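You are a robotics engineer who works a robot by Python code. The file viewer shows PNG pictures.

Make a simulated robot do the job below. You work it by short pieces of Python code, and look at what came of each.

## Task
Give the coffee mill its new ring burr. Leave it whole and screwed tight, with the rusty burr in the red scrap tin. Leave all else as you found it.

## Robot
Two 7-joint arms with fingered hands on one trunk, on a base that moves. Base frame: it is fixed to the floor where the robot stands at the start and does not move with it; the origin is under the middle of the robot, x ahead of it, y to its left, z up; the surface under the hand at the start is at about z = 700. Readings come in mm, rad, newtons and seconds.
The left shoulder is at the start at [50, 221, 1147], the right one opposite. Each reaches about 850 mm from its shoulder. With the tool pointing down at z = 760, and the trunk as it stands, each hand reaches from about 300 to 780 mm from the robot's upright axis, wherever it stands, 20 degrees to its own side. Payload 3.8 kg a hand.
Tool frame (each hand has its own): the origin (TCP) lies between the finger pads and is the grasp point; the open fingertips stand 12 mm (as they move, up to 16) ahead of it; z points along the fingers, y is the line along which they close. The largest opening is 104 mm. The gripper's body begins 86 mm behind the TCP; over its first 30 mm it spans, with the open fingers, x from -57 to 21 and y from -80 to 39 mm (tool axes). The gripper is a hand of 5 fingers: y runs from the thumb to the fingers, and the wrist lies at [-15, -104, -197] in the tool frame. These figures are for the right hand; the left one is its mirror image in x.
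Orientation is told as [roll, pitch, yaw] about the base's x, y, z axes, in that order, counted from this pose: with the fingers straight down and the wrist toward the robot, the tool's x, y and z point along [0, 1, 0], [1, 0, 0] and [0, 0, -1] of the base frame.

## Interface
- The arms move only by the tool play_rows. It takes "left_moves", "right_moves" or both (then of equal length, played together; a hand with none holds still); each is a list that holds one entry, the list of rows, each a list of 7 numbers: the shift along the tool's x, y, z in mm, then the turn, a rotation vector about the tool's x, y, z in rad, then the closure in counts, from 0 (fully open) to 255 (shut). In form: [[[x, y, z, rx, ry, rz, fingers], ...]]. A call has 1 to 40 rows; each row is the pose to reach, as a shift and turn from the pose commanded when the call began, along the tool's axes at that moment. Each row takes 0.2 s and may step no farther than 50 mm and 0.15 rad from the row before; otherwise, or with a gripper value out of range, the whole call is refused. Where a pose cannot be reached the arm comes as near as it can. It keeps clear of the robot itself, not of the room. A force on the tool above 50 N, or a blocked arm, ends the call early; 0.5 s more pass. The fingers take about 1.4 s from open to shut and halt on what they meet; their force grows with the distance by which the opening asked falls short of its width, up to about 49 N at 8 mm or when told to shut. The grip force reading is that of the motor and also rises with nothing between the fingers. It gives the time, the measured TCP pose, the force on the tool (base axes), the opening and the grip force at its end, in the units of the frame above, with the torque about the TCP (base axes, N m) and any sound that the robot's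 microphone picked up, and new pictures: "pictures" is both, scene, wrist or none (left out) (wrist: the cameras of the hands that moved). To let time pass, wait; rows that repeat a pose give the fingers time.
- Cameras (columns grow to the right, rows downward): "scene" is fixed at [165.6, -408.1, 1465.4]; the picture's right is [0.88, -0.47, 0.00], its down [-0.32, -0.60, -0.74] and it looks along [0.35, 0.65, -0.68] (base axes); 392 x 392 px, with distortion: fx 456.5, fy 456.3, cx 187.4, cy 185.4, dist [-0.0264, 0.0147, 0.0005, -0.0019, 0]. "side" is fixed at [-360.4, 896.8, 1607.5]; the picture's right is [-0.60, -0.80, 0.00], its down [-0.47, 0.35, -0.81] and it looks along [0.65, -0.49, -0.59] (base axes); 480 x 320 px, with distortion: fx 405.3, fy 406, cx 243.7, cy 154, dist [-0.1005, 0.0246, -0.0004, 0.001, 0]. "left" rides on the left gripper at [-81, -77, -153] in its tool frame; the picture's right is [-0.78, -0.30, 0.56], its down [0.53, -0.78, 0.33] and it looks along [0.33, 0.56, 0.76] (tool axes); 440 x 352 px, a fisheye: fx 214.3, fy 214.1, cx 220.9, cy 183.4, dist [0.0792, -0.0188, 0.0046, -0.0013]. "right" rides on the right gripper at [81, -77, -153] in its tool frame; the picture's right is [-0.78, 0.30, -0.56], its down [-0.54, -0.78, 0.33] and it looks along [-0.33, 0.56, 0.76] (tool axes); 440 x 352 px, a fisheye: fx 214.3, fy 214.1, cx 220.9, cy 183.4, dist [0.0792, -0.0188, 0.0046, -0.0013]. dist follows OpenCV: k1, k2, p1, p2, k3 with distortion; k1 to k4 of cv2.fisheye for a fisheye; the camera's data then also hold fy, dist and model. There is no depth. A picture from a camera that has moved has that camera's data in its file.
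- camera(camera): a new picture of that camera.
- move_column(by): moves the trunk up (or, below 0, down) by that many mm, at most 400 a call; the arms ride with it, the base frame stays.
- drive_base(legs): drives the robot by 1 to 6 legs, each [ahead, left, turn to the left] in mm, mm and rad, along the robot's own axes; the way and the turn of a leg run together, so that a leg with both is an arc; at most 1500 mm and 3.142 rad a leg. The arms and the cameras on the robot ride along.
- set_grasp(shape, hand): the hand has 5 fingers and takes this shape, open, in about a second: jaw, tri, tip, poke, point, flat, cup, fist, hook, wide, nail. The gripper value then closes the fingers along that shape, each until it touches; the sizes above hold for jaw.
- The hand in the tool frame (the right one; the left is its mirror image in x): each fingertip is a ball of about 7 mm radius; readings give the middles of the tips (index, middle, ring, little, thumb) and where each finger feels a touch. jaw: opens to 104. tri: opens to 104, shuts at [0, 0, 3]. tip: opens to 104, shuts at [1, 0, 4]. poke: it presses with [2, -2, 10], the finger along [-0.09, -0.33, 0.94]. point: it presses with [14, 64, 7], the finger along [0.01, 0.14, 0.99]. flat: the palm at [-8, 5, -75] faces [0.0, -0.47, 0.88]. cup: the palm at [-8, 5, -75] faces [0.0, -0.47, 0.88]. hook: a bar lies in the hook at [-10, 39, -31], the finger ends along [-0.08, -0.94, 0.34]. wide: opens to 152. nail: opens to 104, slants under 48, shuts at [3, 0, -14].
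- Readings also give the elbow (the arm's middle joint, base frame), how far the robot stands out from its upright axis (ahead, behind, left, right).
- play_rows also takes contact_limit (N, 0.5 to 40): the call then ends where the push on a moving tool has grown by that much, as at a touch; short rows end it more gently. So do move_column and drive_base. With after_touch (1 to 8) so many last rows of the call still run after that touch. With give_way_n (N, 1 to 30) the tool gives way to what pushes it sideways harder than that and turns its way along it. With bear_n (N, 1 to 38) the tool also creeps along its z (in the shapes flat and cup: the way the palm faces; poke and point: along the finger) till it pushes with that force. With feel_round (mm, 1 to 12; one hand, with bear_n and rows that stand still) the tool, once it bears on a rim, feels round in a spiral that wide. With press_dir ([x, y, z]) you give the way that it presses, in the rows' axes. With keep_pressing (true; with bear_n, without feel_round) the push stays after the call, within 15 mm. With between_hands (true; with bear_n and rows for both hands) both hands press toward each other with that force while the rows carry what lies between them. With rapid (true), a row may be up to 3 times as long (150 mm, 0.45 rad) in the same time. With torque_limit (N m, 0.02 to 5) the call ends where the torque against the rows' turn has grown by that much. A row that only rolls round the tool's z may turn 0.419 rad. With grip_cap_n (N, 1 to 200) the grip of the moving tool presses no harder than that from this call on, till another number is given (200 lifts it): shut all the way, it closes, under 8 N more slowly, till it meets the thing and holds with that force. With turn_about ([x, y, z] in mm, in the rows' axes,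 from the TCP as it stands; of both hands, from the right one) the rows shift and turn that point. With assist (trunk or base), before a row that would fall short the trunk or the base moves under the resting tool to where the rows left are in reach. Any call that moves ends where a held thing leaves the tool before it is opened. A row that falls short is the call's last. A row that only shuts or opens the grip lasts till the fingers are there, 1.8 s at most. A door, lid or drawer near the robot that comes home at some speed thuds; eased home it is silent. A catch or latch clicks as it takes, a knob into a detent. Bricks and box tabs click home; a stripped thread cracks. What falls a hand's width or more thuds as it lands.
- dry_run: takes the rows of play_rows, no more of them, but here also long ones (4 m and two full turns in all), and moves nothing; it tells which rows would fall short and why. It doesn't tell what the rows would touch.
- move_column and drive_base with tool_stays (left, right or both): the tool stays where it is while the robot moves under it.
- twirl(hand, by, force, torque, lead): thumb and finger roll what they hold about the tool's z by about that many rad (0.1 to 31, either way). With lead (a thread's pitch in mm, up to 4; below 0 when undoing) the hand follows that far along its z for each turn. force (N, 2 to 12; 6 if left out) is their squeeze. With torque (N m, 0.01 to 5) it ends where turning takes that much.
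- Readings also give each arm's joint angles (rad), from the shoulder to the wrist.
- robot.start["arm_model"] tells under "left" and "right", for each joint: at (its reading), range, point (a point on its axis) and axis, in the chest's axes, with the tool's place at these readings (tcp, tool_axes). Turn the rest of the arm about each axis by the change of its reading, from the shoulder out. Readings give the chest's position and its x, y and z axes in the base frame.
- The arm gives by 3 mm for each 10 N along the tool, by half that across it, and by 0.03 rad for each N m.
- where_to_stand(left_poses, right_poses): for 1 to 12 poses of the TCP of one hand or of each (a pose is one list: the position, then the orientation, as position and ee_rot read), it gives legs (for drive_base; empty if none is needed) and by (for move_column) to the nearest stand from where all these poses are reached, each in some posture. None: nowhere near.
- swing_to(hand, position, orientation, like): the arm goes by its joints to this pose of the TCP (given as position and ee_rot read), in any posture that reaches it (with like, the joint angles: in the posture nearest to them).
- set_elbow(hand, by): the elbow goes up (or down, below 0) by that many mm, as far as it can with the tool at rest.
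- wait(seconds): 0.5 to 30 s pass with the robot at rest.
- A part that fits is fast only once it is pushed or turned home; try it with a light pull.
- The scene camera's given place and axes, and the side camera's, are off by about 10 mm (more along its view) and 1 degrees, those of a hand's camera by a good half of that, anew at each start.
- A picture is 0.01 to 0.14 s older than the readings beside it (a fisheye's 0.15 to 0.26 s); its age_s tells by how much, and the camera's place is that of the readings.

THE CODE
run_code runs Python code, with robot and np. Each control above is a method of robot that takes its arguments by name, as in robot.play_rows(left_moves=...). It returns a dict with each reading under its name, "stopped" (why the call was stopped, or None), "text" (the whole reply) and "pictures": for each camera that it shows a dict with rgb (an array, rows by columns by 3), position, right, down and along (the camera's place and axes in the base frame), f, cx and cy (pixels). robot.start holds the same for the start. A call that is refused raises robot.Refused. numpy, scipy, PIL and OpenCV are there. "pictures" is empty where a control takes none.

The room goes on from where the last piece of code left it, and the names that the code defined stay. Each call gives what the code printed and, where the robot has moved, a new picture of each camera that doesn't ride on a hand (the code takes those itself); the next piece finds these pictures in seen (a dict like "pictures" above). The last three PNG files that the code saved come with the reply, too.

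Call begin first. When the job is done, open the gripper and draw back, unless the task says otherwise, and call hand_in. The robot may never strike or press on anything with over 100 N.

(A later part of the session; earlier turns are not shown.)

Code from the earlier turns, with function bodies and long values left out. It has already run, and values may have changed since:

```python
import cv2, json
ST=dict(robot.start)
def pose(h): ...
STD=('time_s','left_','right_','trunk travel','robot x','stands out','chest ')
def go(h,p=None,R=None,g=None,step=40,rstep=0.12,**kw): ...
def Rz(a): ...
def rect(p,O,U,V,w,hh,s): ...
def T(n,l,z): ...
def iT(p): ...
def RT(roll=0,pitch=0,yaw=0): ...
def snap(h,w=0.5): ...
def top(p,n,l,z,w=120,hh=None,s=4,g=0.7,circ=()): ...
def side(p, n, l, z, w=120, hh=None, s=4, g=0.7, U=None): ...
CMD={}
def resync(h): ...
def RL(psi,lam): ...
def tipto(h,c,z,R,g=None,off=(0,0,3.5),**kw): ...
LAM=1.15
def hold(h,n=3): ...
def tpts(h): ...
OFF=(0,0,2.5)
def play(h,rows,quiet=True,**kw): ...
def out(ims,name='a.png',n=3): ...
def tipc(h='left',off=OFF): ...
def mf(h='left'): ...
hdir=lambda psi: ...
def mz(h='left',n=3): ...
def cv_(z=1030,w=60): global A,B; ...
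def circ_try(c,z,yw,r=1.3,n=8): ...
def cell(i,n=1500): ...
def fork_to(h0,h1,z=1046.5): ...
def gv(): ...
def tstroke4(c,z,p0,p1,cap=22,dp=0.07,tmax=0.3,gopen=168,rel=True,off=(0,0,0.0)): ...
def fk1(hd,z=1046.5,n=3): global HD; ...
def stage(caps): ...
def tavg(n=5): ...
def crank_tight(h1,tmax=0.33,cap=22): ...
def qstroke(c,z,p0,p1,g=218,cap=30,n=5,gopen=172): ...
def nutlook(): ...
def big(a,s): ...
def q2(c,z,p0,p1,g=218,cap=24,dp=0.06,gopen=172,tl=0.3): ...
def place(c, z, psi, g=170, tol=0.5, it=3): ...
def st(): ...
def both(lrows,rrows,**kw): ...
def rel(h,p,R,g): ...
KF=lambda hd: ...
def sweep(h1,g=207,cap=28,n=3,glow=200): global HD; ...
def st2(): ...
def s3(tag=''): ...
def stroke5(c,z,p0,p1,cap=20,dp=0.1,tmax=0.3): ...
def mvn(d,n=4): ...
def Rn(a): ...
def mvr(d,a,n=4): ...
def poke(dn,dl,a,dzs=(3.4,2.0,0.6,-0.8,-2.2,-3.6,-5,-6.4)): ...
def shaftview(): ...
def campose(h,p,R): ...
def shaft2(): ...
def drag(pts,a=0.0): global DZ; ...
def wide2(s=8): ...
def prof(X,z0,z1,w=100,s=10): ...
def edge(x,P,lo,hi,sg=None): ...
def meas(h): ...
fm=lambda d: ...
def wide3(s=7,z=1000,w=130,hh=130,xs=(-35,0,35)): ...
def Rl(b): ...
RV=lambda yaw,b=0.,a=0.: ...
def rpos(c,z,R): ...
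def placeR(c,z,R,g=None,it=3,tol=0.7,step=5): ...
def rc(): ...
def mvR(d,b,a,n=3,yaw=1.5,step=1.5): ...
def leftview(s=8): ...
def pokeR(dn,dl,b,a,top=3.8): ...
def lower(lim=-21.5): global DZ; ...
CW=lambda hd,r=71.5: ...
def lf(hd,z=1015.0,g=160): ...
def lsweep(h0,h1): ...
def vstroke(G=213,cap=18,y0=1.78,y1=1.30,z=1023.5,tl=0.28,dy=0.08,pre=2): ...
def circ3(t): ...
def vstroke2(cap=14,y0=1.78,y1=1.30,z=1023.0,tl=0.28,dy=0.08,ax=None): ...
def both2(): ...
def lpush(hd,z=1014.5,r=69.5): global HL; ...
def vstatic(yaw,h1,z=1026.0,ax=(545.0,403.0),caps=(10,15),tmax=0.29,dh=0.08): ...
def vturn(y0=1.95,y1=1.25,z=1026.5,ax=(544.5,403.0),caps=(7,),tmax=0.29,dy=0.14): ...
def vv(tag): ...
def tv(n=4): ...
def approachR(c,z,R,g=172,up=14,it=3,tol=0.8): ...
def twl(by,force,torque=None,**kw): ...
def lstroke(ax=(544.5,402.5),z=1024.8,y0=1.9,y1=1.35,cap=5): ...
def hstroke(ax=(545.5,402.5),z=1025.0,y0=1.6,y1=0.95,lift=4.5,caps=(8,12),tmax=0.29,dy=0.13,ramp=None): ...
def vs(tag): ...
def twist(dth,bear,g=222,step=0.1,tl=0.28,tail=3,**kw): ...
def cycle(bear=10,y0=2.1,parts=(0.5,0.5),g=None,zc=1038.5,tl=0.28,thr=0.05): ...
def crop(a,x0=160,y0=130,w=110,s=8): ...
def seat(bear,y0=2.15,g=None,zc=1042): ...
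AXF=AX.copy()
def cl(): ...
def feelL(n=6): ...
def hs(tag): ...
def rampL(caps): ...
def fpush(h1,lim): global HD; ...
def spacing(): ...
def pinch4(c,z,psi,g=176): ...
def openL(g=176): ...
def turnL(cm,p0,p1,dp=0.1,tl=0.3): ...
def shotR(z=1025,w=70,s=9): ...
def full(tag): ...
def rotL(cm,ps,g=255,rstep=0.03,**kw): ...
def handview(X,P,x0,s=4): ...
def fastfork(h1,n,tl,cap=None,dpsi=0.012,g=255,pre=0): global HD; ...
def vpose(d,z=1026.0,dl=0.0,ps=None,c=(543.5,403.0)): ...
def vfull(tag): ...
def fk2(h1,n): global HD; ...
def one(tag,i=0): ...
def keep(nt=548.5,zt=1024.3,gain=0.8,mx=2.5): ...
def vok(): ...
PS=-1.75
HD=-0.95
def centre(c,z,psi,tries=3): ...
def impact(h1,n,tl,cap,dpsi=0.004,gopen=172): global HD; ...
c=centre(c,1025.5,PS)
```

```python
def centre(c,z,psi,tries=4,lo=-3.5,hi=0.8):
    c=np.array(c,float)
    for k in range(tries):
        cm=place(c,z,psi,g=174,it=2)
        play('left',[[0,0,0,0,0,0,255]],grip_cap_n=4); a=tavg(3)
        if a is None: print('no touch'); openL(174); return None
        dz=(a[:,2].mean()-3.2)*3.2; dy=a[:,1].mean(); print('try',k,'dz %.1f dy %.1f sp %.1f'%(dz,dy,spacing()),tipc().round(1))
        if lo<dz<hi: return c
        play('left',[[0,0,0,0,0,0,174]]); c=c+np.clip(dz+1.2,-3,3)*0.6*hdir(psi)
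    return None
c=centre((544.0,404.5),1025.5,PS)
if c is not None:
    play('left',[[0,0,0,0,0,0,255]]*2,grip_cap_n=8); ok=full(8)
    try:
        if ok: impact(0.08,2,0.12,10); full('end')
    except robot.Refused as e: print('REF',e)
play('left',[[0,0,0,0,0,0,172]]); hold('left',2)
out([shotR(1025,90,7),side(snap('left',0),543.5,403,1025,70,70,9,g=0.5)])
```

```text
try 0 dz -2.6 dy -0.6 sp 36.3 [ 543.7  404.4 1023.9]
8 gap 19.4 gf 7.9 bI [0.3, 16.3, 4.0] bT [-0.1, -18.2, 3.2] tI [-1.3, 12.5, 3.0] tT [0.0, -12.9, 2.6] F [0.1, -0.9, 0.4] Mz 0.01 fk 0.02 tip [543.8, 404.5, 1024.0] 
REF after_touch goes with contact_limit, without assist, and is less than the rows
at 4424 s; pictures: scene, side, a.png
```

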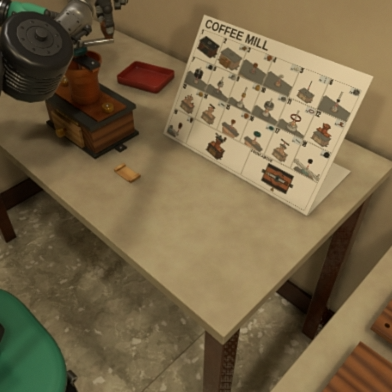

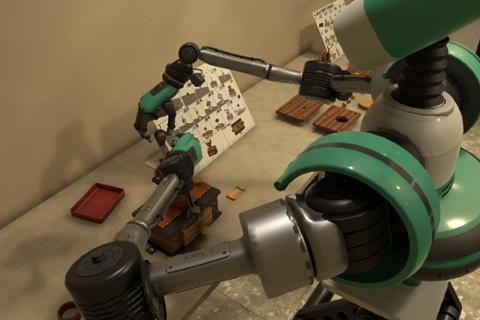

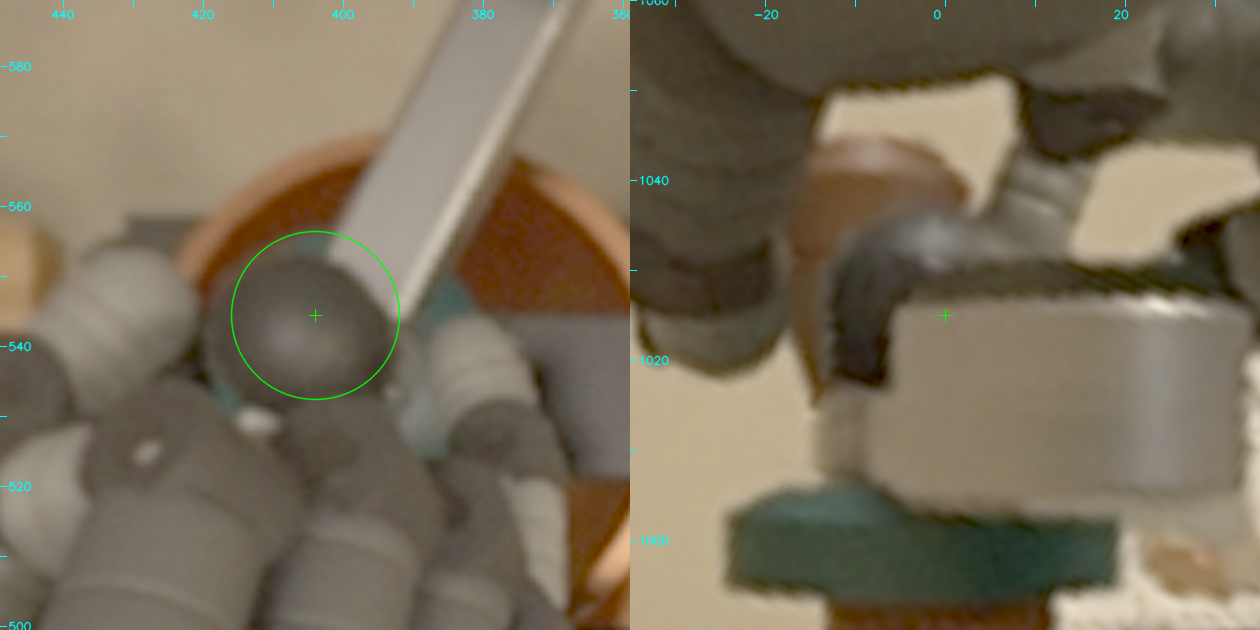

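```python
def impact(h1,n,tl,cap,dpsi=0.004,gopen=172,pre=0):
    global HD
    hs_=[HD]*pre+list(np.linspace(HD,h1,n+1)[1:])
    rr=[rel('right',T(*KF(hd),1046.5),RT(0,0,hd+1.5),165) for hd in hs_]
    p,R=CMD['left']; c=p+R@np.array(OFF); lr=[]
    for k in range(n+pre):
        R2=Rz(-dpsi*max(0,k+1-pre))@R; lr.append(rel('left',c-R2@np.array(OFF),R2,255))
    lr+=[lr[-1],lr[-1][:6]+[gopen]]; rr+=[rr[-1]]*2
    kw=dict(torque_limit=tl) if tl else {}
    t0=ST['time_s']; r=both(lr,rr,grip_cap_n=cap,rapid=True,**kw); dt=ST['time_s']-t0
    if r.get('stopped'):
        full('  stop'); play('left',[[0,0,0,0,0,0,gopen]])
    p=iT(pose('right')[0]); HD=float(np.arctan2(p[1]-AXF[1],p[0]-AXF[0])) if r.get('stopped') else h1
    print('dt %.1f'%dt,'hd %.2f'%HD,r.get('stopped'),[ln for ln in r['text'].split('\n') if not ln.startswith(STD) and 'joints allow' not in ln and 'stopped' not in ln][:3]); return r
c=centre((543.7,404.5),1025.5,PS)
if c is not None:
    play('left',[[0,0,0,0,0,0,255]]*2,grip_cap_n=8); ok=full(8)
    try:
        if ok: impact(0.08,2,0.12,10); full('end')
    except robot.Refused as e: print('REF',e)
play('left',[[0,0,0,0,0,0,172]]); hold('left',2)
out([shotR(1025,90,7),side(snap('left',0),543.5,403,1025,70,70,9,g=0.5)])
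```

```text
try 0 dz -0.1 dy 0.4 sp 32.0 [ 543.4  404.9 1024.8]
8 gap 19.1 gf 8.4 bI [-0.8, 15.7, 3.9] bT [0.2, -15.6, 3.3] tI [-0.2, 13.3, 2.2] tT [-0.9, -11.9, 2.6] F [0.4, -0.3, 0.3] Mz 0.01 fk -0.02 tip [543.5, 405.0, 1024.8] 
dt 2.6 hd 0.08 None []
end gap 36.5 gf 0.0 bI [-0.4, 23.8, 3.4] bT [-0.4, -24.9, 3.1] tI None tT None F [0.0, 0.0, 0.1] Mz 0.02 fk 0.07 tip [543.9, 404.7, 1025.9]
at 4433 s; pictures: scene, side, a.png
```

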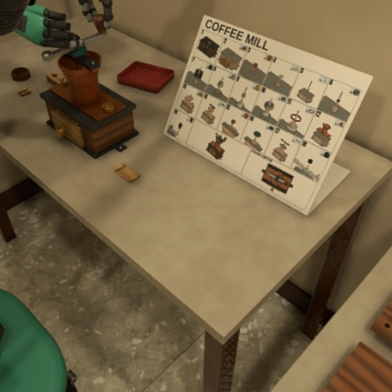

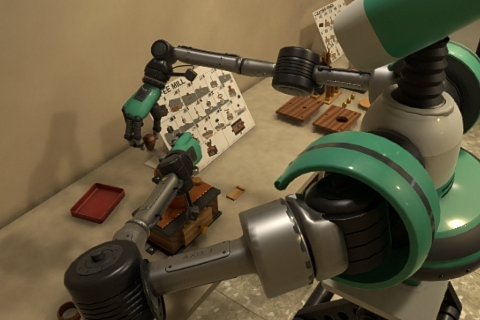

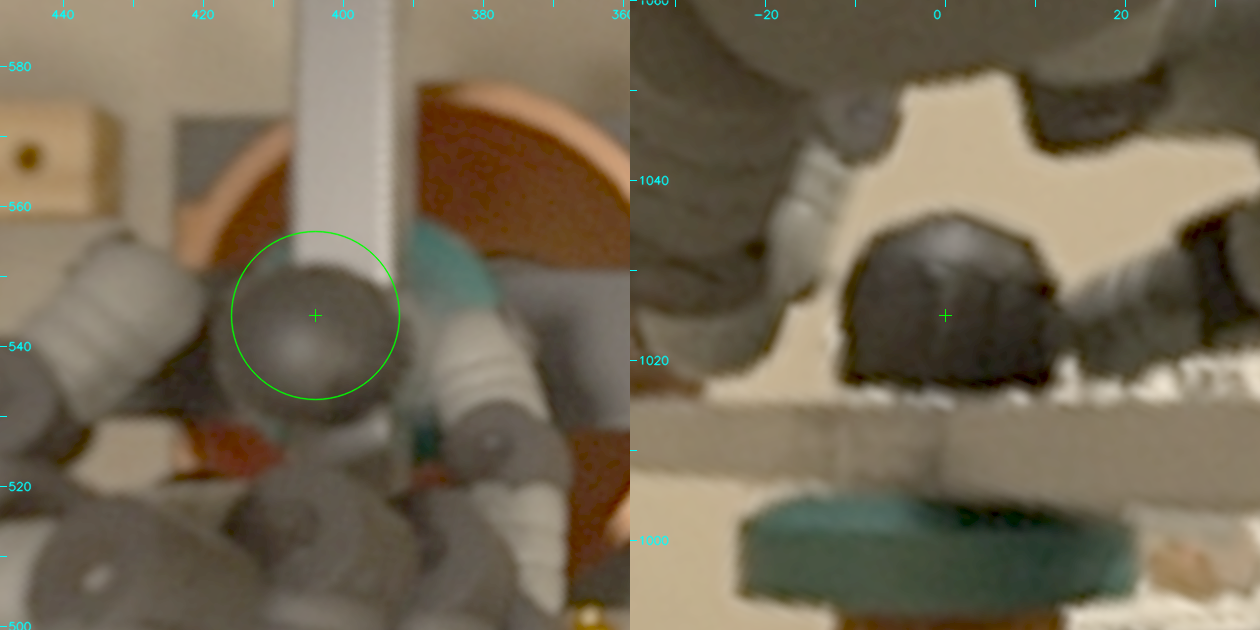

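```python
def back(h0=-0.95,h1=-0.40):
    fk2(h0,max(2,int(abs(h0-HD)/0.12)+1)); 
    if np.linalg.norm(ST['right_ft_force'])>3.5: print('fork force',ST['right_ft_force']); return False
    fk2(h1,5); return True
CC=np.array([543.7,404.5])
def cycle(tl,cap=10,n=2,z=1025.3,**kw):
    global CC
    play('left',[[0,0,0,0,0,0,172]])
    if not back(): return None
    c=centre(CC,z,PS)
    if c is None: return None
    CC=0.5*(CC+c)
    play('left',[[0,0,0,0,0,0,255]]*2,grip_cap_n=min(cap,8)); ok=full('  8')
    if not ok: play('left',[[0,0,0,0,0,0,172]]); return None
    r=impact(0.08,n,tl,cap,**kw); hold('left',2)
    if np.linalg.norm(mf('left'))>2: print('force left',mf('left')); return None
    return bool(r.get('stopped'))
def nutz(X=None):
    X=X or snap('left',0); return side(X,543.5,403,1020,60,60,7,g=0.5)
tl=0.05; ims=[]
for i in range(4):
    print('--- tl',tl); s=cycle(tl); ims.append(nutz())
    if s is None: break
    if s: tl+=0.025
out(ims,n=4)
```

```text
--- tl 0.05
try 0 dz -0.5 dy 1.5 sp 32.2 [ 544.1  403.9 1026.3]
  8 gap 20.7 gf 7.5 bI [-1.4, 16.7, 4.5] bT [0.2, -15.5, 1.6] tI [0.4, 14.2, 3.5] tT [-1.1, -11.2, 1.9] F [-0.7, -0.1, -0.4] Mz 0.02 fk -0.02 tip [544.1, 403.9, 1026.5] 
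  stop gap 19.2 gf 10.1 bI [-0.4, 14.7, 3.1] bT [-1.1, -12.4, 1.9] tI [-0.9, 12.4, 3.3] tT [-1.0, -11.3, 1.9] F [-0.3, 2.0, 1.2] Mz 0.05 fk 0.07 tip [545.7, 402.7, 1024.2] stopped in row 3 (left hand): the torque grew by t
dt 1.4 hd -0.01 stopped in row 3 (left hand): the torque grew by the amount asked; the commanded pose is now the measured one []
--- tl 0.07500000000000001
try 0 dz 6.0 dy 0.5 sp 33.5 [ 543.8  404.  1025.7]
try 1 dz -1.0 dy 1.4 sp 34.8 [ 545.9  405.4 1025. ]
  8 gap 21.5 gf 7.6 bI [-1.1, 18.1, 3.9] bT [-0.4, -16.3, 3.0] tI [0.4, 14.5, 4.1] tT [-0.6, -10.6, 2.2] F [0.4, 0.5, 0.4] Mz 0.03 fk -0.02 tip [546.1, 405.4, 1025.1] 
  stop gap 16.1 gf 6.3 bI [-1.9, 4.8, 0.9] bT [-1.1, -6.2, 0.4] tI None tT None F [-16.0, 10.4, 8.9] Mz 0.1 fk 0.09 tip [537.3, 407.2, 1029.5] stopped in row 3 (left hand): the torque grew by t
dt 1.5 hd 0.03 stopped in row 3 (left hand): the torque grew by the amount asked; the commanded pose is now the measured one ['right hand out of reach, approached as far as the arm can: row 2 (row 2: the arm is stretched; short by 3.0 mm and 0.035 rad)']
--- tl 0.1
try 0 dz 0.3 dy 0.5 sp 32.5 [ 545.9  405.  1026.1]
  8 gap 20.6 gf 7.6 bI [0.5, 16.1, 3.6] bT [-0.9, -15.7, 1.3] tI [0.7, 13.7, 4.0] tT [-1.3, -11.9, 2.5] F [0.4, -0.6, -0.1] Mz -0.04 fk -0.01 tip [545.4, 405.8, 1024.7] 
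  stop gap 14.2 gf 6.4 bI [-2.2, 3.8, 0.8] bT [-1.2, -7.9, -0.2] tI [-1.0, 4.1, 4.0] tT None F [-7.9, 4.9, 2.7] Mz 0.05 fk 0.06 tip [535.3, 405.8, 1029.8] stopped in row 3 (left hand): the torque grew by t
dt 1.3 hd -0.04 stopped in row 3 (left hand): the torque grew by the amount asked; the commanded pose is now the measured one ['right hand out of reach, approached as far as the arm can: row 2 (row 2: the arm is stretched; short by 5.0 mm and 0.052 rad)']
--- tl 0.125
try 0 dz 3.4 dy 0.4 sp 37.1 [ 544.2  406.1 1024.2]
try 1 dz -0.7 dy 1.4 sp 36.3 [ 546.6  404.1 1023.9]
  8 gap 23.2 gf 7.7 bI [0.1, 17.7, 3.0] bT [0.5, -17.3, 2.7] tI [0.0, 13.7, 3.9] tT [0.4, -11.1, 1.7] F [-0.2, 0.8, 0.9] Mz -0.02 fk 0.09 tip [546.7, 404.1, 1024.0] 
  stop gap 17.9 gf 9.8 bI [-1.3, 7.0, 1.0] bT [-1.3, -8.5, 0.6] tI [-1.1, 6.0, 2.7] tT [-0.6, -9.1, 8.1] F [-6.8, 0.3, 0.4] Mz -0.06 fk 0.02 tip [537.1, 403.6, 1026.2] stopped in row 3 (left hand): the torque grew by t
dt 1.4 hd 0.03 stopped in row 3 (left hand): the torque grew by the amount asked; the commanded pose is now the measured one ['right hand out of reach, approached as far as the arm can: row 2 (row 2: the arm is stretched; short by 5.0 mm and 0.052 rad)']
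at 4501 s; pictures: scene, side, a.png
```

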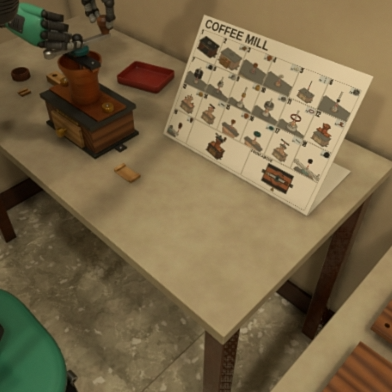

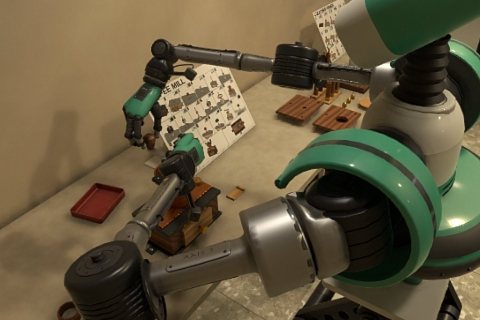

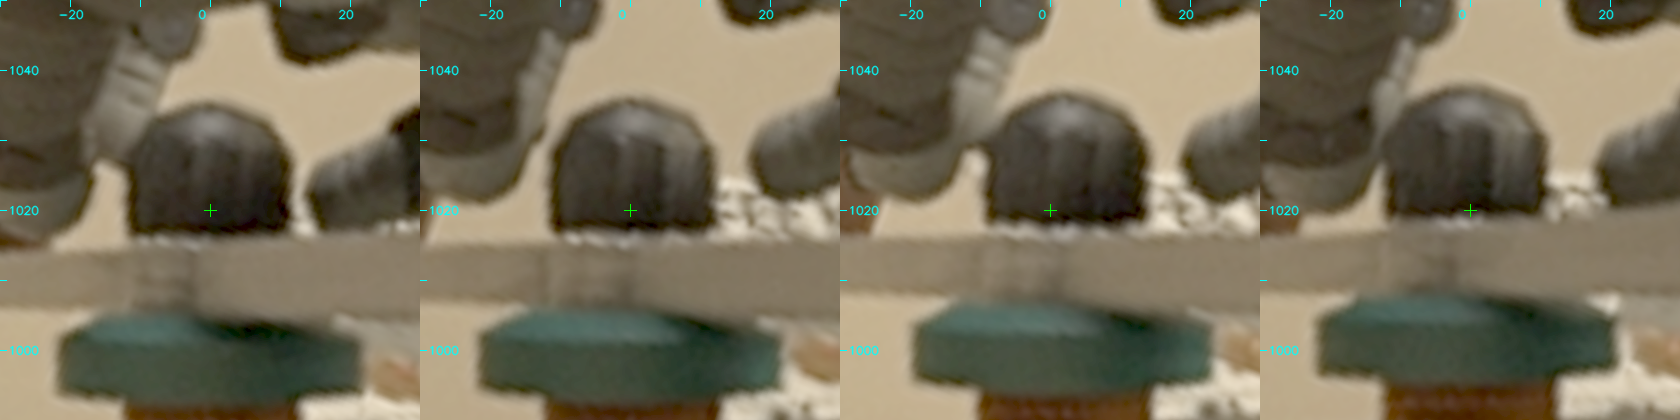

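```python
def rezero():
    p,R=CMD['left']; go('left',p+T(-8,0,6),R,165,step=3); hold('left',3); resync('left')
rezero(); print(tipc(),mf('left'),mf('right'),iT(pose('right')[0]),iT(CMD['right'][0]),HD,tpts('right'))
fk2(-0.15,2); hold('right',3); print(iT(pose('right')[0]-CMD['right'][0]),mf('right')); resync('right'); fk2(-0.2,1)
tipto('left',(535,406),1027,RL(PS,LAM),150,off=OFF,step=4); 
A=snap('left',0.5); out([side(A,543.5,403,1005,110,110,7,g=0.5),shotR(1025,110,7)])
```

```text
[ 535.   403.7 1030. ] [-0.  -0.1 -0.1] [ 0.2 -0.3 -0.2] [ 619.3  404.2 1045.2] [ 618.8  402.7 1045.4] 0.027026664413932408 [None, None, None, None, None]
[1.  0.8 0.2] [-0.3  0.4  0.5]
at 4506 s; pictures: scene, side, a.png
```

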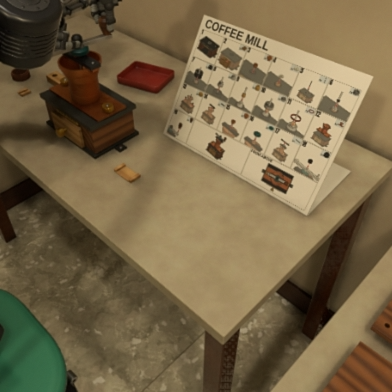

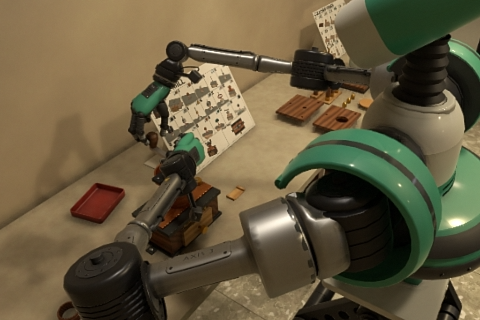

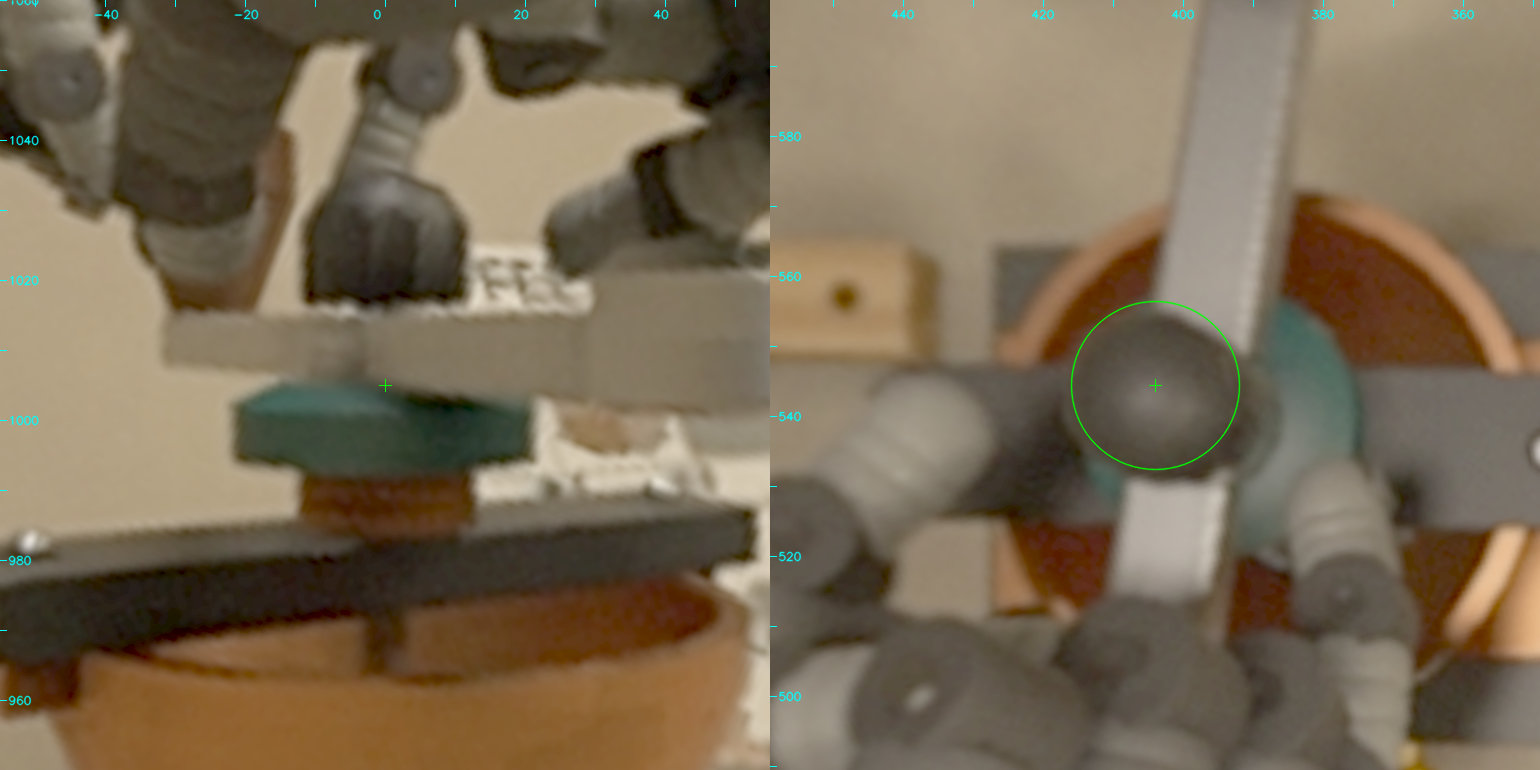

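```python
fk2(-0.9,6); PS=-1.3
def nutimg(n=4,s=10):
    acc=[]
    for k in range(n):
        X=snap('left',0.5 if k==0 else 0); acc.append(side(X,543.5,403,1020,40,40,s,g=1.0).astype(float))
    a=np.mean(acc,0); return a
def strip(a,s=10):
    g=a.mean(2); row=g[int((1040-1028)*s):int((1040-1019.5)*s)].mean(0)
    xl=edge_(row,30,130,-1); xr=edge_(row,270,370,1); xc=(xl+xr)/2
    x=np.arange(-130,131)+xc; return np.interp(x,np.arange(len(row)),row),(xc/s-20,(xr-xl)/s)
def edge_(prof,lo,hi,sign):
    d=np.gradient(cv2.GaussianBlur(prof.astype(np.float32)[:,None],(0,0),3)[:,0])*sign
    i=lo+np.argmax(d[lo:hi]); w=np.clip(d[i-10:i+11],0,None)**2; return (w*np.arange(i-10,i+11)).sum()/w.sum()
def enh(a): return np.clip((a-8)*4.0,0,255).astype(np.uint8)
cm=np.array([544.5,404.0,1026.0])
def light(p0,p1,cap=5):
    rotL(cm,p0,172,0.1); play('left',[[0,0,0,0,0,0,255]],grip_cap_n=cap); rotL(cm,p1,255,0.07); ok=full('  %.2f'%p1)
    play('left',[[0,0,0,0,0,0,160]]); rotL(cm,p0,160,0.1); return ok
rotL(cm,-1.3,160,0.08); NI=[nutimg()]
for i in range(7):
    ok=light(-1.3,-1.56); NI.append(nutimg())
    if not ok: break
out([enh(a) for a in NI],n=4)
```

```text
-1.56 gap 18.4 gf 5.1 bI [0.1, 14.6, 3.5] bT [-0.3, -15.2, 2.0] tI [-0.1, 12.4, 3.4] tT [-0.5, -11.7, 2.0] F [-0.4, -1.2, -0.8] Mz 0.02 fk -0.01 tip [543.7, 404.5, 1027.4] 
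  -1.56 gap 18.5 gf 2.9 bI [-1.3, 12.8, 2.8] bT [-1.4, -15.6, 1.5] tI [-1.1, 10.9, 4.2] tT [-0.9, -12.3, 3.0] F [-1.4, -0.5, 1.8] Mz 0.03 fk -0.04 tip [543.3, 403.6, 1026.8] 
  -1.56 gap 23.5 gf 5.1 bI [-1.4, 14.2, 3.0] bT [0.6, -16.1, 2.4] tI [-0.9, 11.5, 1.7] tT [-0.5, -12.8, 1.9] F [-0.1, 1.0, -0.9] Mz 0.02 fk -0.05 tip [543.2, 403.4, 1026.4] 
  -1.56 gap 18.7 gf 5.2 bI [-0.3, 14.4, 2.9] bT [-0.1, -15.2, 2.1] tI [-1.2, 12.4, 3.3] tT [-0.8, -12.1, 3.0] F [-1.7, 0.3, 1.2] Mz 0.0 fk 0.03 tip [544.5, 404.0, 1027.9] 
  -1.56 gap 13.5 gf 4.7 bI [-1.1, 11.7, 3.6] bT [-1.2, -16.2, 3.9] tI [-0.5, 11.6, 3.7] tT [0.0, -12.9, 2.5] F [-0.1, -1.3, 1.7] Mz -0.01 fk 0.06 tip [543.7, 403.5, 1026.7] 
  -1.56 gap 20.6 gf 5.2 bI [0.2, 15.3, 2.9] bT [0.0, -15.5, 2.3] tI [-0.2, 13.1, 2.7] tT [0.3, -12.0, 2.8] F [-0.0, 0.3, -0.4] Mz -0.04 fk 0.01 tip [544.8, 405.4, 1027.6] 
  -1.56 gap 22.0 gf 4.7 bI [-0.3, 15.9, 2.6] bT [-1.1, -17.1, 2.6] tI [0.1, 11.6, 3.2] tT [-0.5, -13.0, 3.2] F [-0.2, -0.3, 0.8] Mz 0.0 fk -0.00 tip [544.4, 403.9, 1024.9]
at 4555 s; pictures: scene, side, a.png
```

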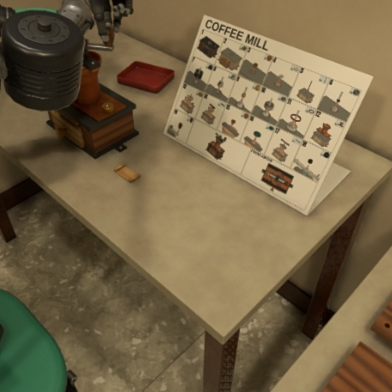

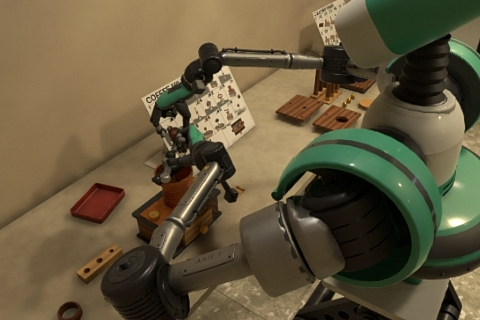

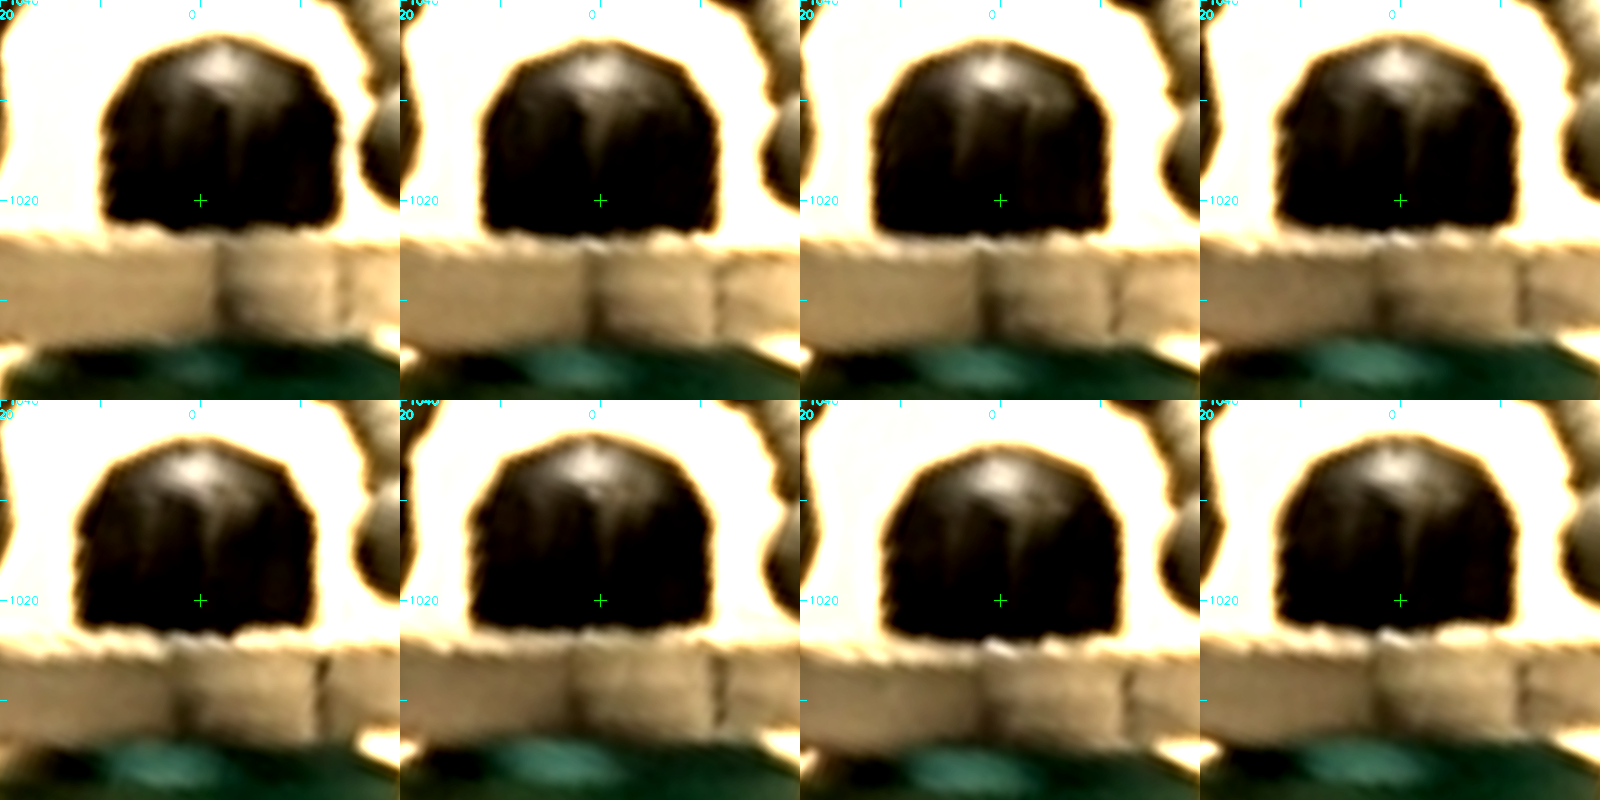

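```python
def crankang(X=None):
    X=X or snap('right',0); best=None
    # direction of the arm's two long edges between r=22 and r=55, on the arm's top plane
    c0=np.array([543.5,403.0]); f=np.array([np.cos(HD),np.sin(HD)]); s=np.array([-f[1],f[0]])
    U=T(*f,0)-T(0,0,0); V=T(*s,0)-T(0,0,0); O=T(*c0,1016)+U*22-V*25
    im=rect(X,O,U,V,33,50,6).astype(float); g=im[...,2]
    ys=[]
    for j in range(0,im.shape[1]-10,10):
        pr=g[:,j:j+12].mean(1); ys.append(edge_(pr,150,285,-1)/6-25)
    ys=np.array(ys); xs=22+(np.arange(len(ys))*10+6)/6; k=np.polyfit(xs,ys,1)
    return HD+np.arctan(k[0]),float(np.std(ys-np.polyval(k,xs)))
def stripe(a,s=10):
    g=a.mean(2); row=g[int((1040-1027)*s):int((1040-1019.5)*s)].mean(0)
    xl=edge_(row,30,130,-1); xr=edge_(row,270,370,1); xc=(xl+xr)/2
    r2=g[int((1040-1028.5)*s):int((1040-1024)*s)].mean(0); x=np.arange(-70,71); v=np.interp(x+xc,np.arange(len(r2)),r2)
    v=cv2.GaussianBlur(v[:,None].astype(np.float32),(0,0),3)[:,0]; pk=[i for i in range(3,len(v)-3) if v[i]==v[max(0,i-15):i+16].max()]
    return [(round(x[i]/s,1),round(float(v[i]-v.min()),1)) for i in pk],round(xc/s-20,1)
def gauge(take=True):
    if take:
        play('left',[[0,0,0,0,0,0,165]]); fk2(-0.9,max(2,int(abs(HD+0.9)/0.12)+1))
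        light(-1.1,-1.6); light(-1.2,-1.6)
    rotL(cm,-1.3,160,0.1); a=nutimg(); X=snap('right',0); ca=crankang(X); print('GAUGE',stripe(a),'crank %.3f +-%.2f'%ca); NI.append(a); return a
for a in NI: print(stripe(a))
gauge(False)
def blow(cap,h1=0.0,n=3,pre=2,psi=-1.85,z=1025.0,lo=-4.5,hi=-0.8):
    global CC
    rotL(cm,psi,172,0.1)
    c=centre(CC,z,psi,lo=lo,hi=hi)
    if c is None: return None
    CC=0.5*(CC+c); r=impact(h1,n,None,cap,dpsi=0.0,gopen=160,pre=pre); hold('left',2); full('  after'); return r
def centre(c,z,psi,tries=4,lo=-3.5,hi=0.8):
    c=np.array(c,float)
    for k in range(tries):
        place(c,z,psi,g=174,it=2)
        play('left',[[0,0,0,0,0,0,255]],grip_cap_n=4); a=tavg(3)
        if a is None: print('no touch'); openL(174); return None
        dz=(a[:,2].mean()-3.2)*3.2; dy=a[:,1].mean(); print('try',k,'dz %.1f dy %.1f sp %.1f'%(dz,dy,spacing()),tipc().round(1))
        if lo<dz<hi: return c
        play('left',[[0,0,0,0,0,0,174]]); c=c+np.clip(dz-(lo+hi)/2,-3,3)*0.6*hdir(psi)
    return None
CC=np.array([545.5,404.0]); r=blow(14)
out([enh(NI[-1]),side(snap('left',0),543.5,403,1020,80,80,5,g=0.5)])
```

```text
([(np.float64(-4.7), 6.8), (np.float64(1.9), 7.7)], np.float64(1.9))
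([(np.float64(-6.4), 5.1), (np.float64(-0.2), 12.2), (np.float64(6.3), 2.2)], np.float64(-0.0))
([(np.float64(-2.6), 9.6), (np.float64(4.1), 4.4)], np.float64(-1.0))
([(np.float64(-4.8), 6.5), (np.float64(1.8), 8.8)], np.float64(-0.4))
([(np.float64(-4.6), 8.1), (np.float64(1.7), 11.2)], np.float64(-0.5))
([(np.float64(-4.9), 5.6), (np.float64(1.7), 8.7)], np.float64(-1.0))
([(np.float64(-4.8), 7.4), (np.float64(1.7), 11.6)], np.float64(0.2))
([(np.float64(-4.9), 6.5), (np.float64(1.5), 9.0)], np.float64(-0.4))
GAUGE ([(np.float64(-5.0), 6.4), (np.float64(1.5), 8.6)], np.float64(-0.6)) crank -1.058 +-0.29
try 0 dz -0.3 dy -0.4 sp 32.2 [ 545.5  403.8 1026. ]
try 1 dz 0.6 dy 0.0 sp 34.5 [ 545.2  404.1 1024.9]
try 2 dz -3.1 dy -1.2 sp 29.2 [ 548.3  403.2 1024.8]
dt 3.0 hd 0.00 None []
  after gap 41.4 gf 0.0 bI [0.2, 26.3, 3.9] bT [0.7, -28.2, 2.4] tI None tT None F [0.5, 0.6, 0.5] Mz 0.02 fk -0.04 tip [548.2, 403.5, 1024.8]
at 4577 s; pictures: scene, side, a.png
```

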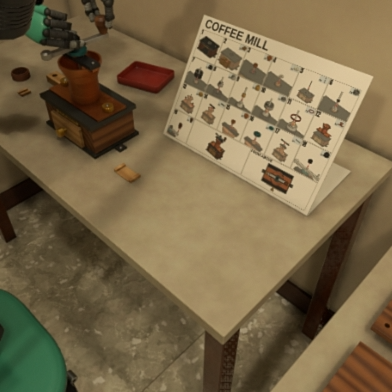

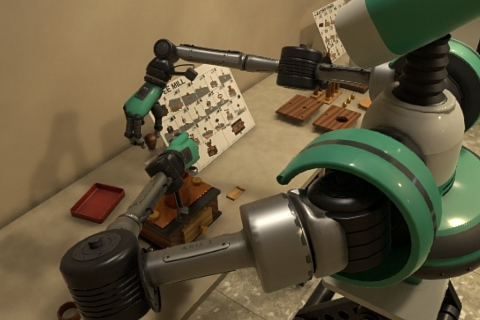

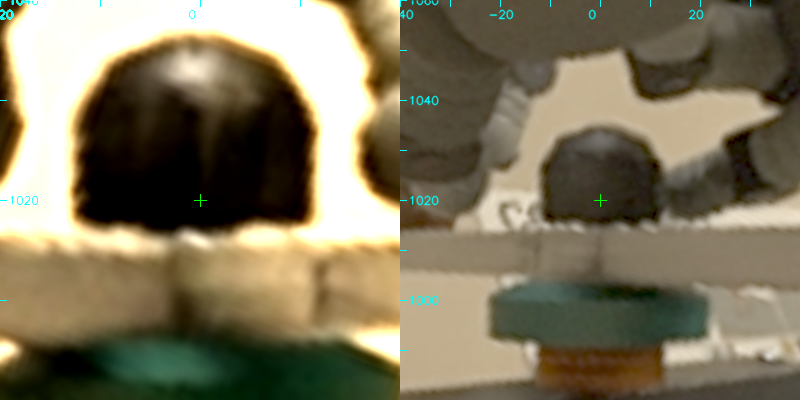

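```python
def stripe(a,s=10):
    g=a.mean(2); row=g[int((1040-1027)*s):int((1040-1019.5)*s)].mean(0)
    xl=edge_(row,30,130,-1); xr=edge_(row,270,370,1); xc=(xl+xr)/2
    r2=g[int((1040-1028.5)*s):int((1040-1024)*s)].mean(0); x=np.arange(-70,71); v=np.interp(x+xc,np.arange(len(r2)),r2)
    v=cv2.GaussianBlur(v[:,None].astype(np.float32),(0,0),3)[:,0]; pk=[i for i in range(3,len(v)-3) if v[i]==v[max(0,i-15):i+16].max()]
    return [(round(float(x[i]/s),1),round(float(v[i]-v.min()),1)) for i in pk],round(float(xc/s-20),1)
gauge(); light(-1.3,-1.6); gauge(False)
out([enh(a) for a in NI[-3:]])
```

```text
-1.60 gap 19.0 gf 4.6 bI [-1.3, 13.2, 2.9] bT [0.3, -15.2, 1.4] tI [-0.9, 12.1, 2.9] tT [0.8, -12.7, 0.7] F [1.4, 0.2, 0.9] Mz 0.0 fk 0.01 tip [543.9, 403.9, 1026.5] 
  -1.60 gap 18.0 gf 5.5 bI [-0.5, 12.8, 3.9] bT [-0.4, -15.5, 2.0] tI [-1.4, 11.1, 2.7] tT [-0.8, -12.1, 0.8] F [1.8, -1.3, 0.9] Mz 0.03 fk -0.01 tip [544.4, 403.0, 1026.2] 
GAUGE ([(-3.6, 4.9), (3.3, 2.5)], -0.3) crank -1.065 +-0.92
  -1.60 gap 20.3 gf 5.2 bI [0.1, 15.6, 2.6] bT [0.3, -15.4, 1.1] tI [-1.1, 13.0, 3.0] tT [-1.2, -11.2, 0.7] F [1.7, -1.0, -0.5] Mz 0.0 fk 0.10 tip [545.5, 405.3, 1026.1] 
GAUGE ([(-3.9, 5.5), (-0.5, 2.4), (2.9, 3.7)], 0.1) crank -1.081 +-1.09
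at 4604 s; pictures: scene, side, a.png
```

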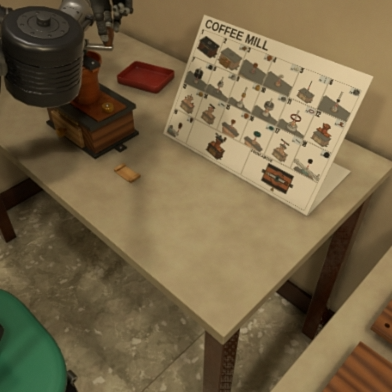

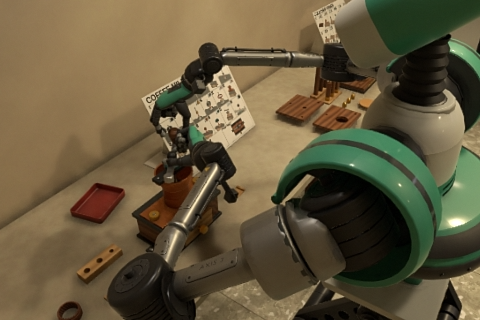

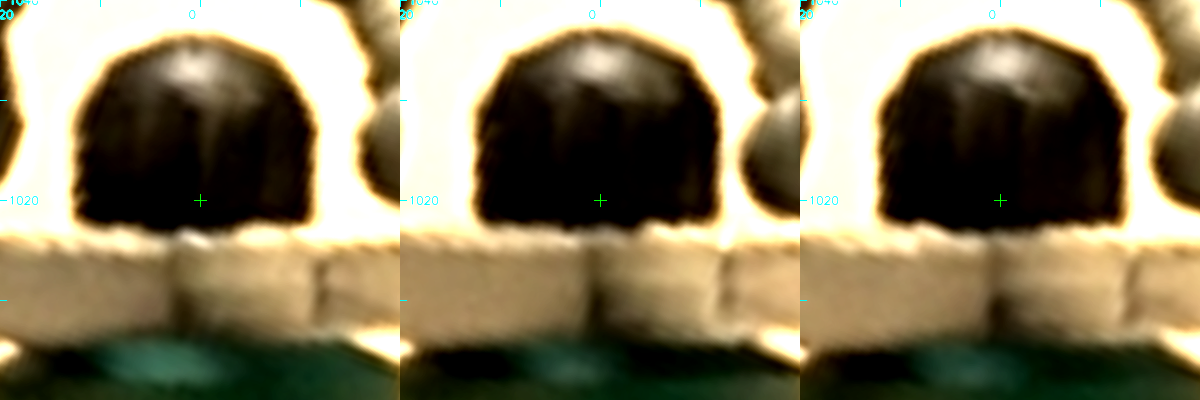

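```python
PS=-1.6
def centre(c,z,psi,tries=5,lo=-3.5,hi=0.8,n=4):
    c=np.array(c,float)
    for k in range(tries):
        place(c,z,psi,g=174,it=2)
        play('left',[[0,0,0,0,0,0,255]],grip_cap_n=4); a=tavg(n)
        if a is None: print('no touch'); openL(174); return None
        f=ST['left_fingertips']; sp=spacing(); pen=19-sp/2
        dz=(a[:,2].mean()-(f[0][2]+f[4][2])/2*0.5-1.6)*3.2; dy=a[:,1].mean(); print('try',k,'dz %.1f dy %.1f sp %.1f'%(dz,dy,sp),tipc().round(1))
        if lo<dz<hi and abs(tipc()[2]-z)<1.3: return c
        play('left',[[0,0,0,0,0,0,174]]); c=c+np.clip(dz-(lo+hi)/2,-3,3)*0.6*hdir(psi)
    return None
def hard(cap,n=3):
    play('left',[[0,0,0,0,0,0,255]]*n,grip_cap_n=cap); full('H%g'%cap); F=iT(ST['left_ft_force'])
    ok=spacing()>17 and np.linalg.norm(F)<20 and F[0]>-6 and not ST.get('stopped')
    if not ok: play('left',[[0,0,0,0,0,0,172]],grip_cap_n=4); print('opened')
    return ok
rotL(cm,PS,172,0.1)
c=centre((543.5,404),1026.0,PS,lo=-2.8,hi=-0.5)
if c is not None:
    if hard(28,3) and hard(28,2): print('holding')
out([shotR(1025,90,7),side(snap('left',0),543.5,403,1025,70,70,9,g=0.5)])
```

```text
try 0 dz -2.2 dy 0.5 sp 33.8 [ 543.1  404.1 1025.5]
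H28 gap 9.4 gf 28.2 bI [-3.4, -7.8, -4.4] bT [3.7, 10.5, -8.0] tI None tT None F [10.8, -3.4, 34.0] Mz -0.01 fk 0.05 tip [554.7, 397.9, 1036.7] 
opened
at 4613 s; pictures: scene, side, a.png
```

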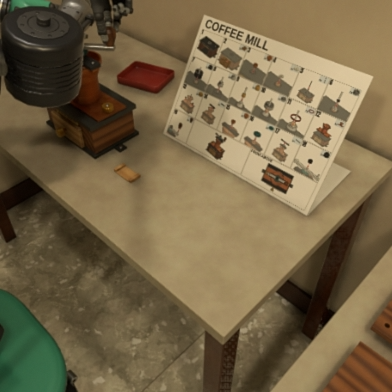

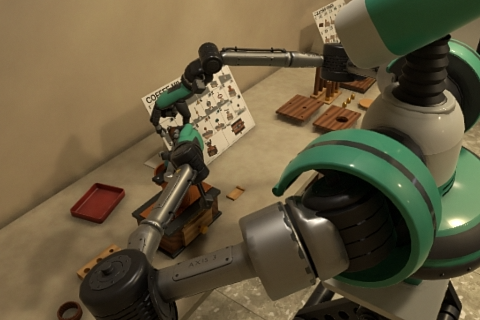

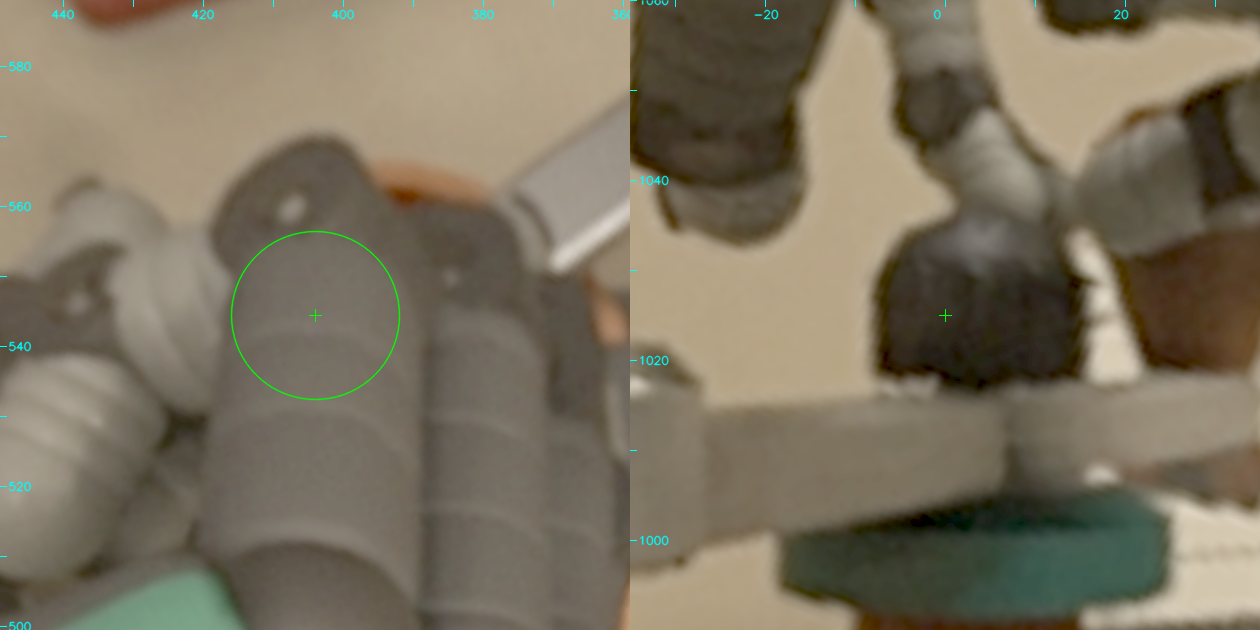

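```python
print(tipc(),iT(CMD['left'][0]),mf('left'),ST.get('stopped'))
p,R=pose('left'); go('left',CMD['left'][0]+T(-14,4,4),CMD['left'][1],160,step=3,contact_limit=4); hold('left',3); print(tipc(),iT(pose('left')[0]-CMD['left'][0]),mf('left')); resync('left')
rotL(np.array([540,404,1036.]),-1.3,160,0.08); hold('left',2); print(tipc(),iT(pose('left')[0]-CMD['left'][0]))
rotL(cm,-1.3,160,0.08); hold('left',2); print(tipc(),mf('left'))
light(-1.2,-1.6); light(-1.2,-1.6)
a=gauge(False); X=snap('right',0)
out([enh(a),top(X,560,385,1016,130,130,6,g=0.6)],n=2)
```

```text
[ 547.8  400.4 1038.7] [ 541.2  404.1 1027. ] [0.1 0.4 0.4] None
[ 529.9  407.4 1029.8] [ 0.4 -0.6 -0.2] [ 0.2  0.1 -0.1]
[ 540.4  404.  1036.7] [0.4 0.  0.7]
[ 545.2  405.  1027. ] [ 0.1  0.3 -0.1]
  -1.60 gap 18.1 gf 5.3 bI [-1.6, 16.3, 4.4] bT [0.4, -13.3, 2.1] tI [-0.6, 14.1, 3.1] tT [-0.4, -10.9, 2.8] F [0.6, 0.4, 0.1] Mz 0.04 fk 0.01 tip [545.0, 404.3, 1026.5] 
  -1.60 gap 15.1 gf 2.8 bI [-1.4, 13.2, 4.1] bT [-0.5, -15.6, 3.5] tI [-1.3, 11.1, 3.6] tT [-0.9, -12.9, 2.2] F [1.2, -0.7, -0.8] Mz 0.04 fk 0.12 tip [544.9, 404.6, 1025.5] 
GAUGE ([(-4.5, 5.4), (2.1, 4.7), (5.2, 2.3)], -0.9) crank -1.030 +-0.35
at 4632 s; pictures: scene, side, a.png
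```

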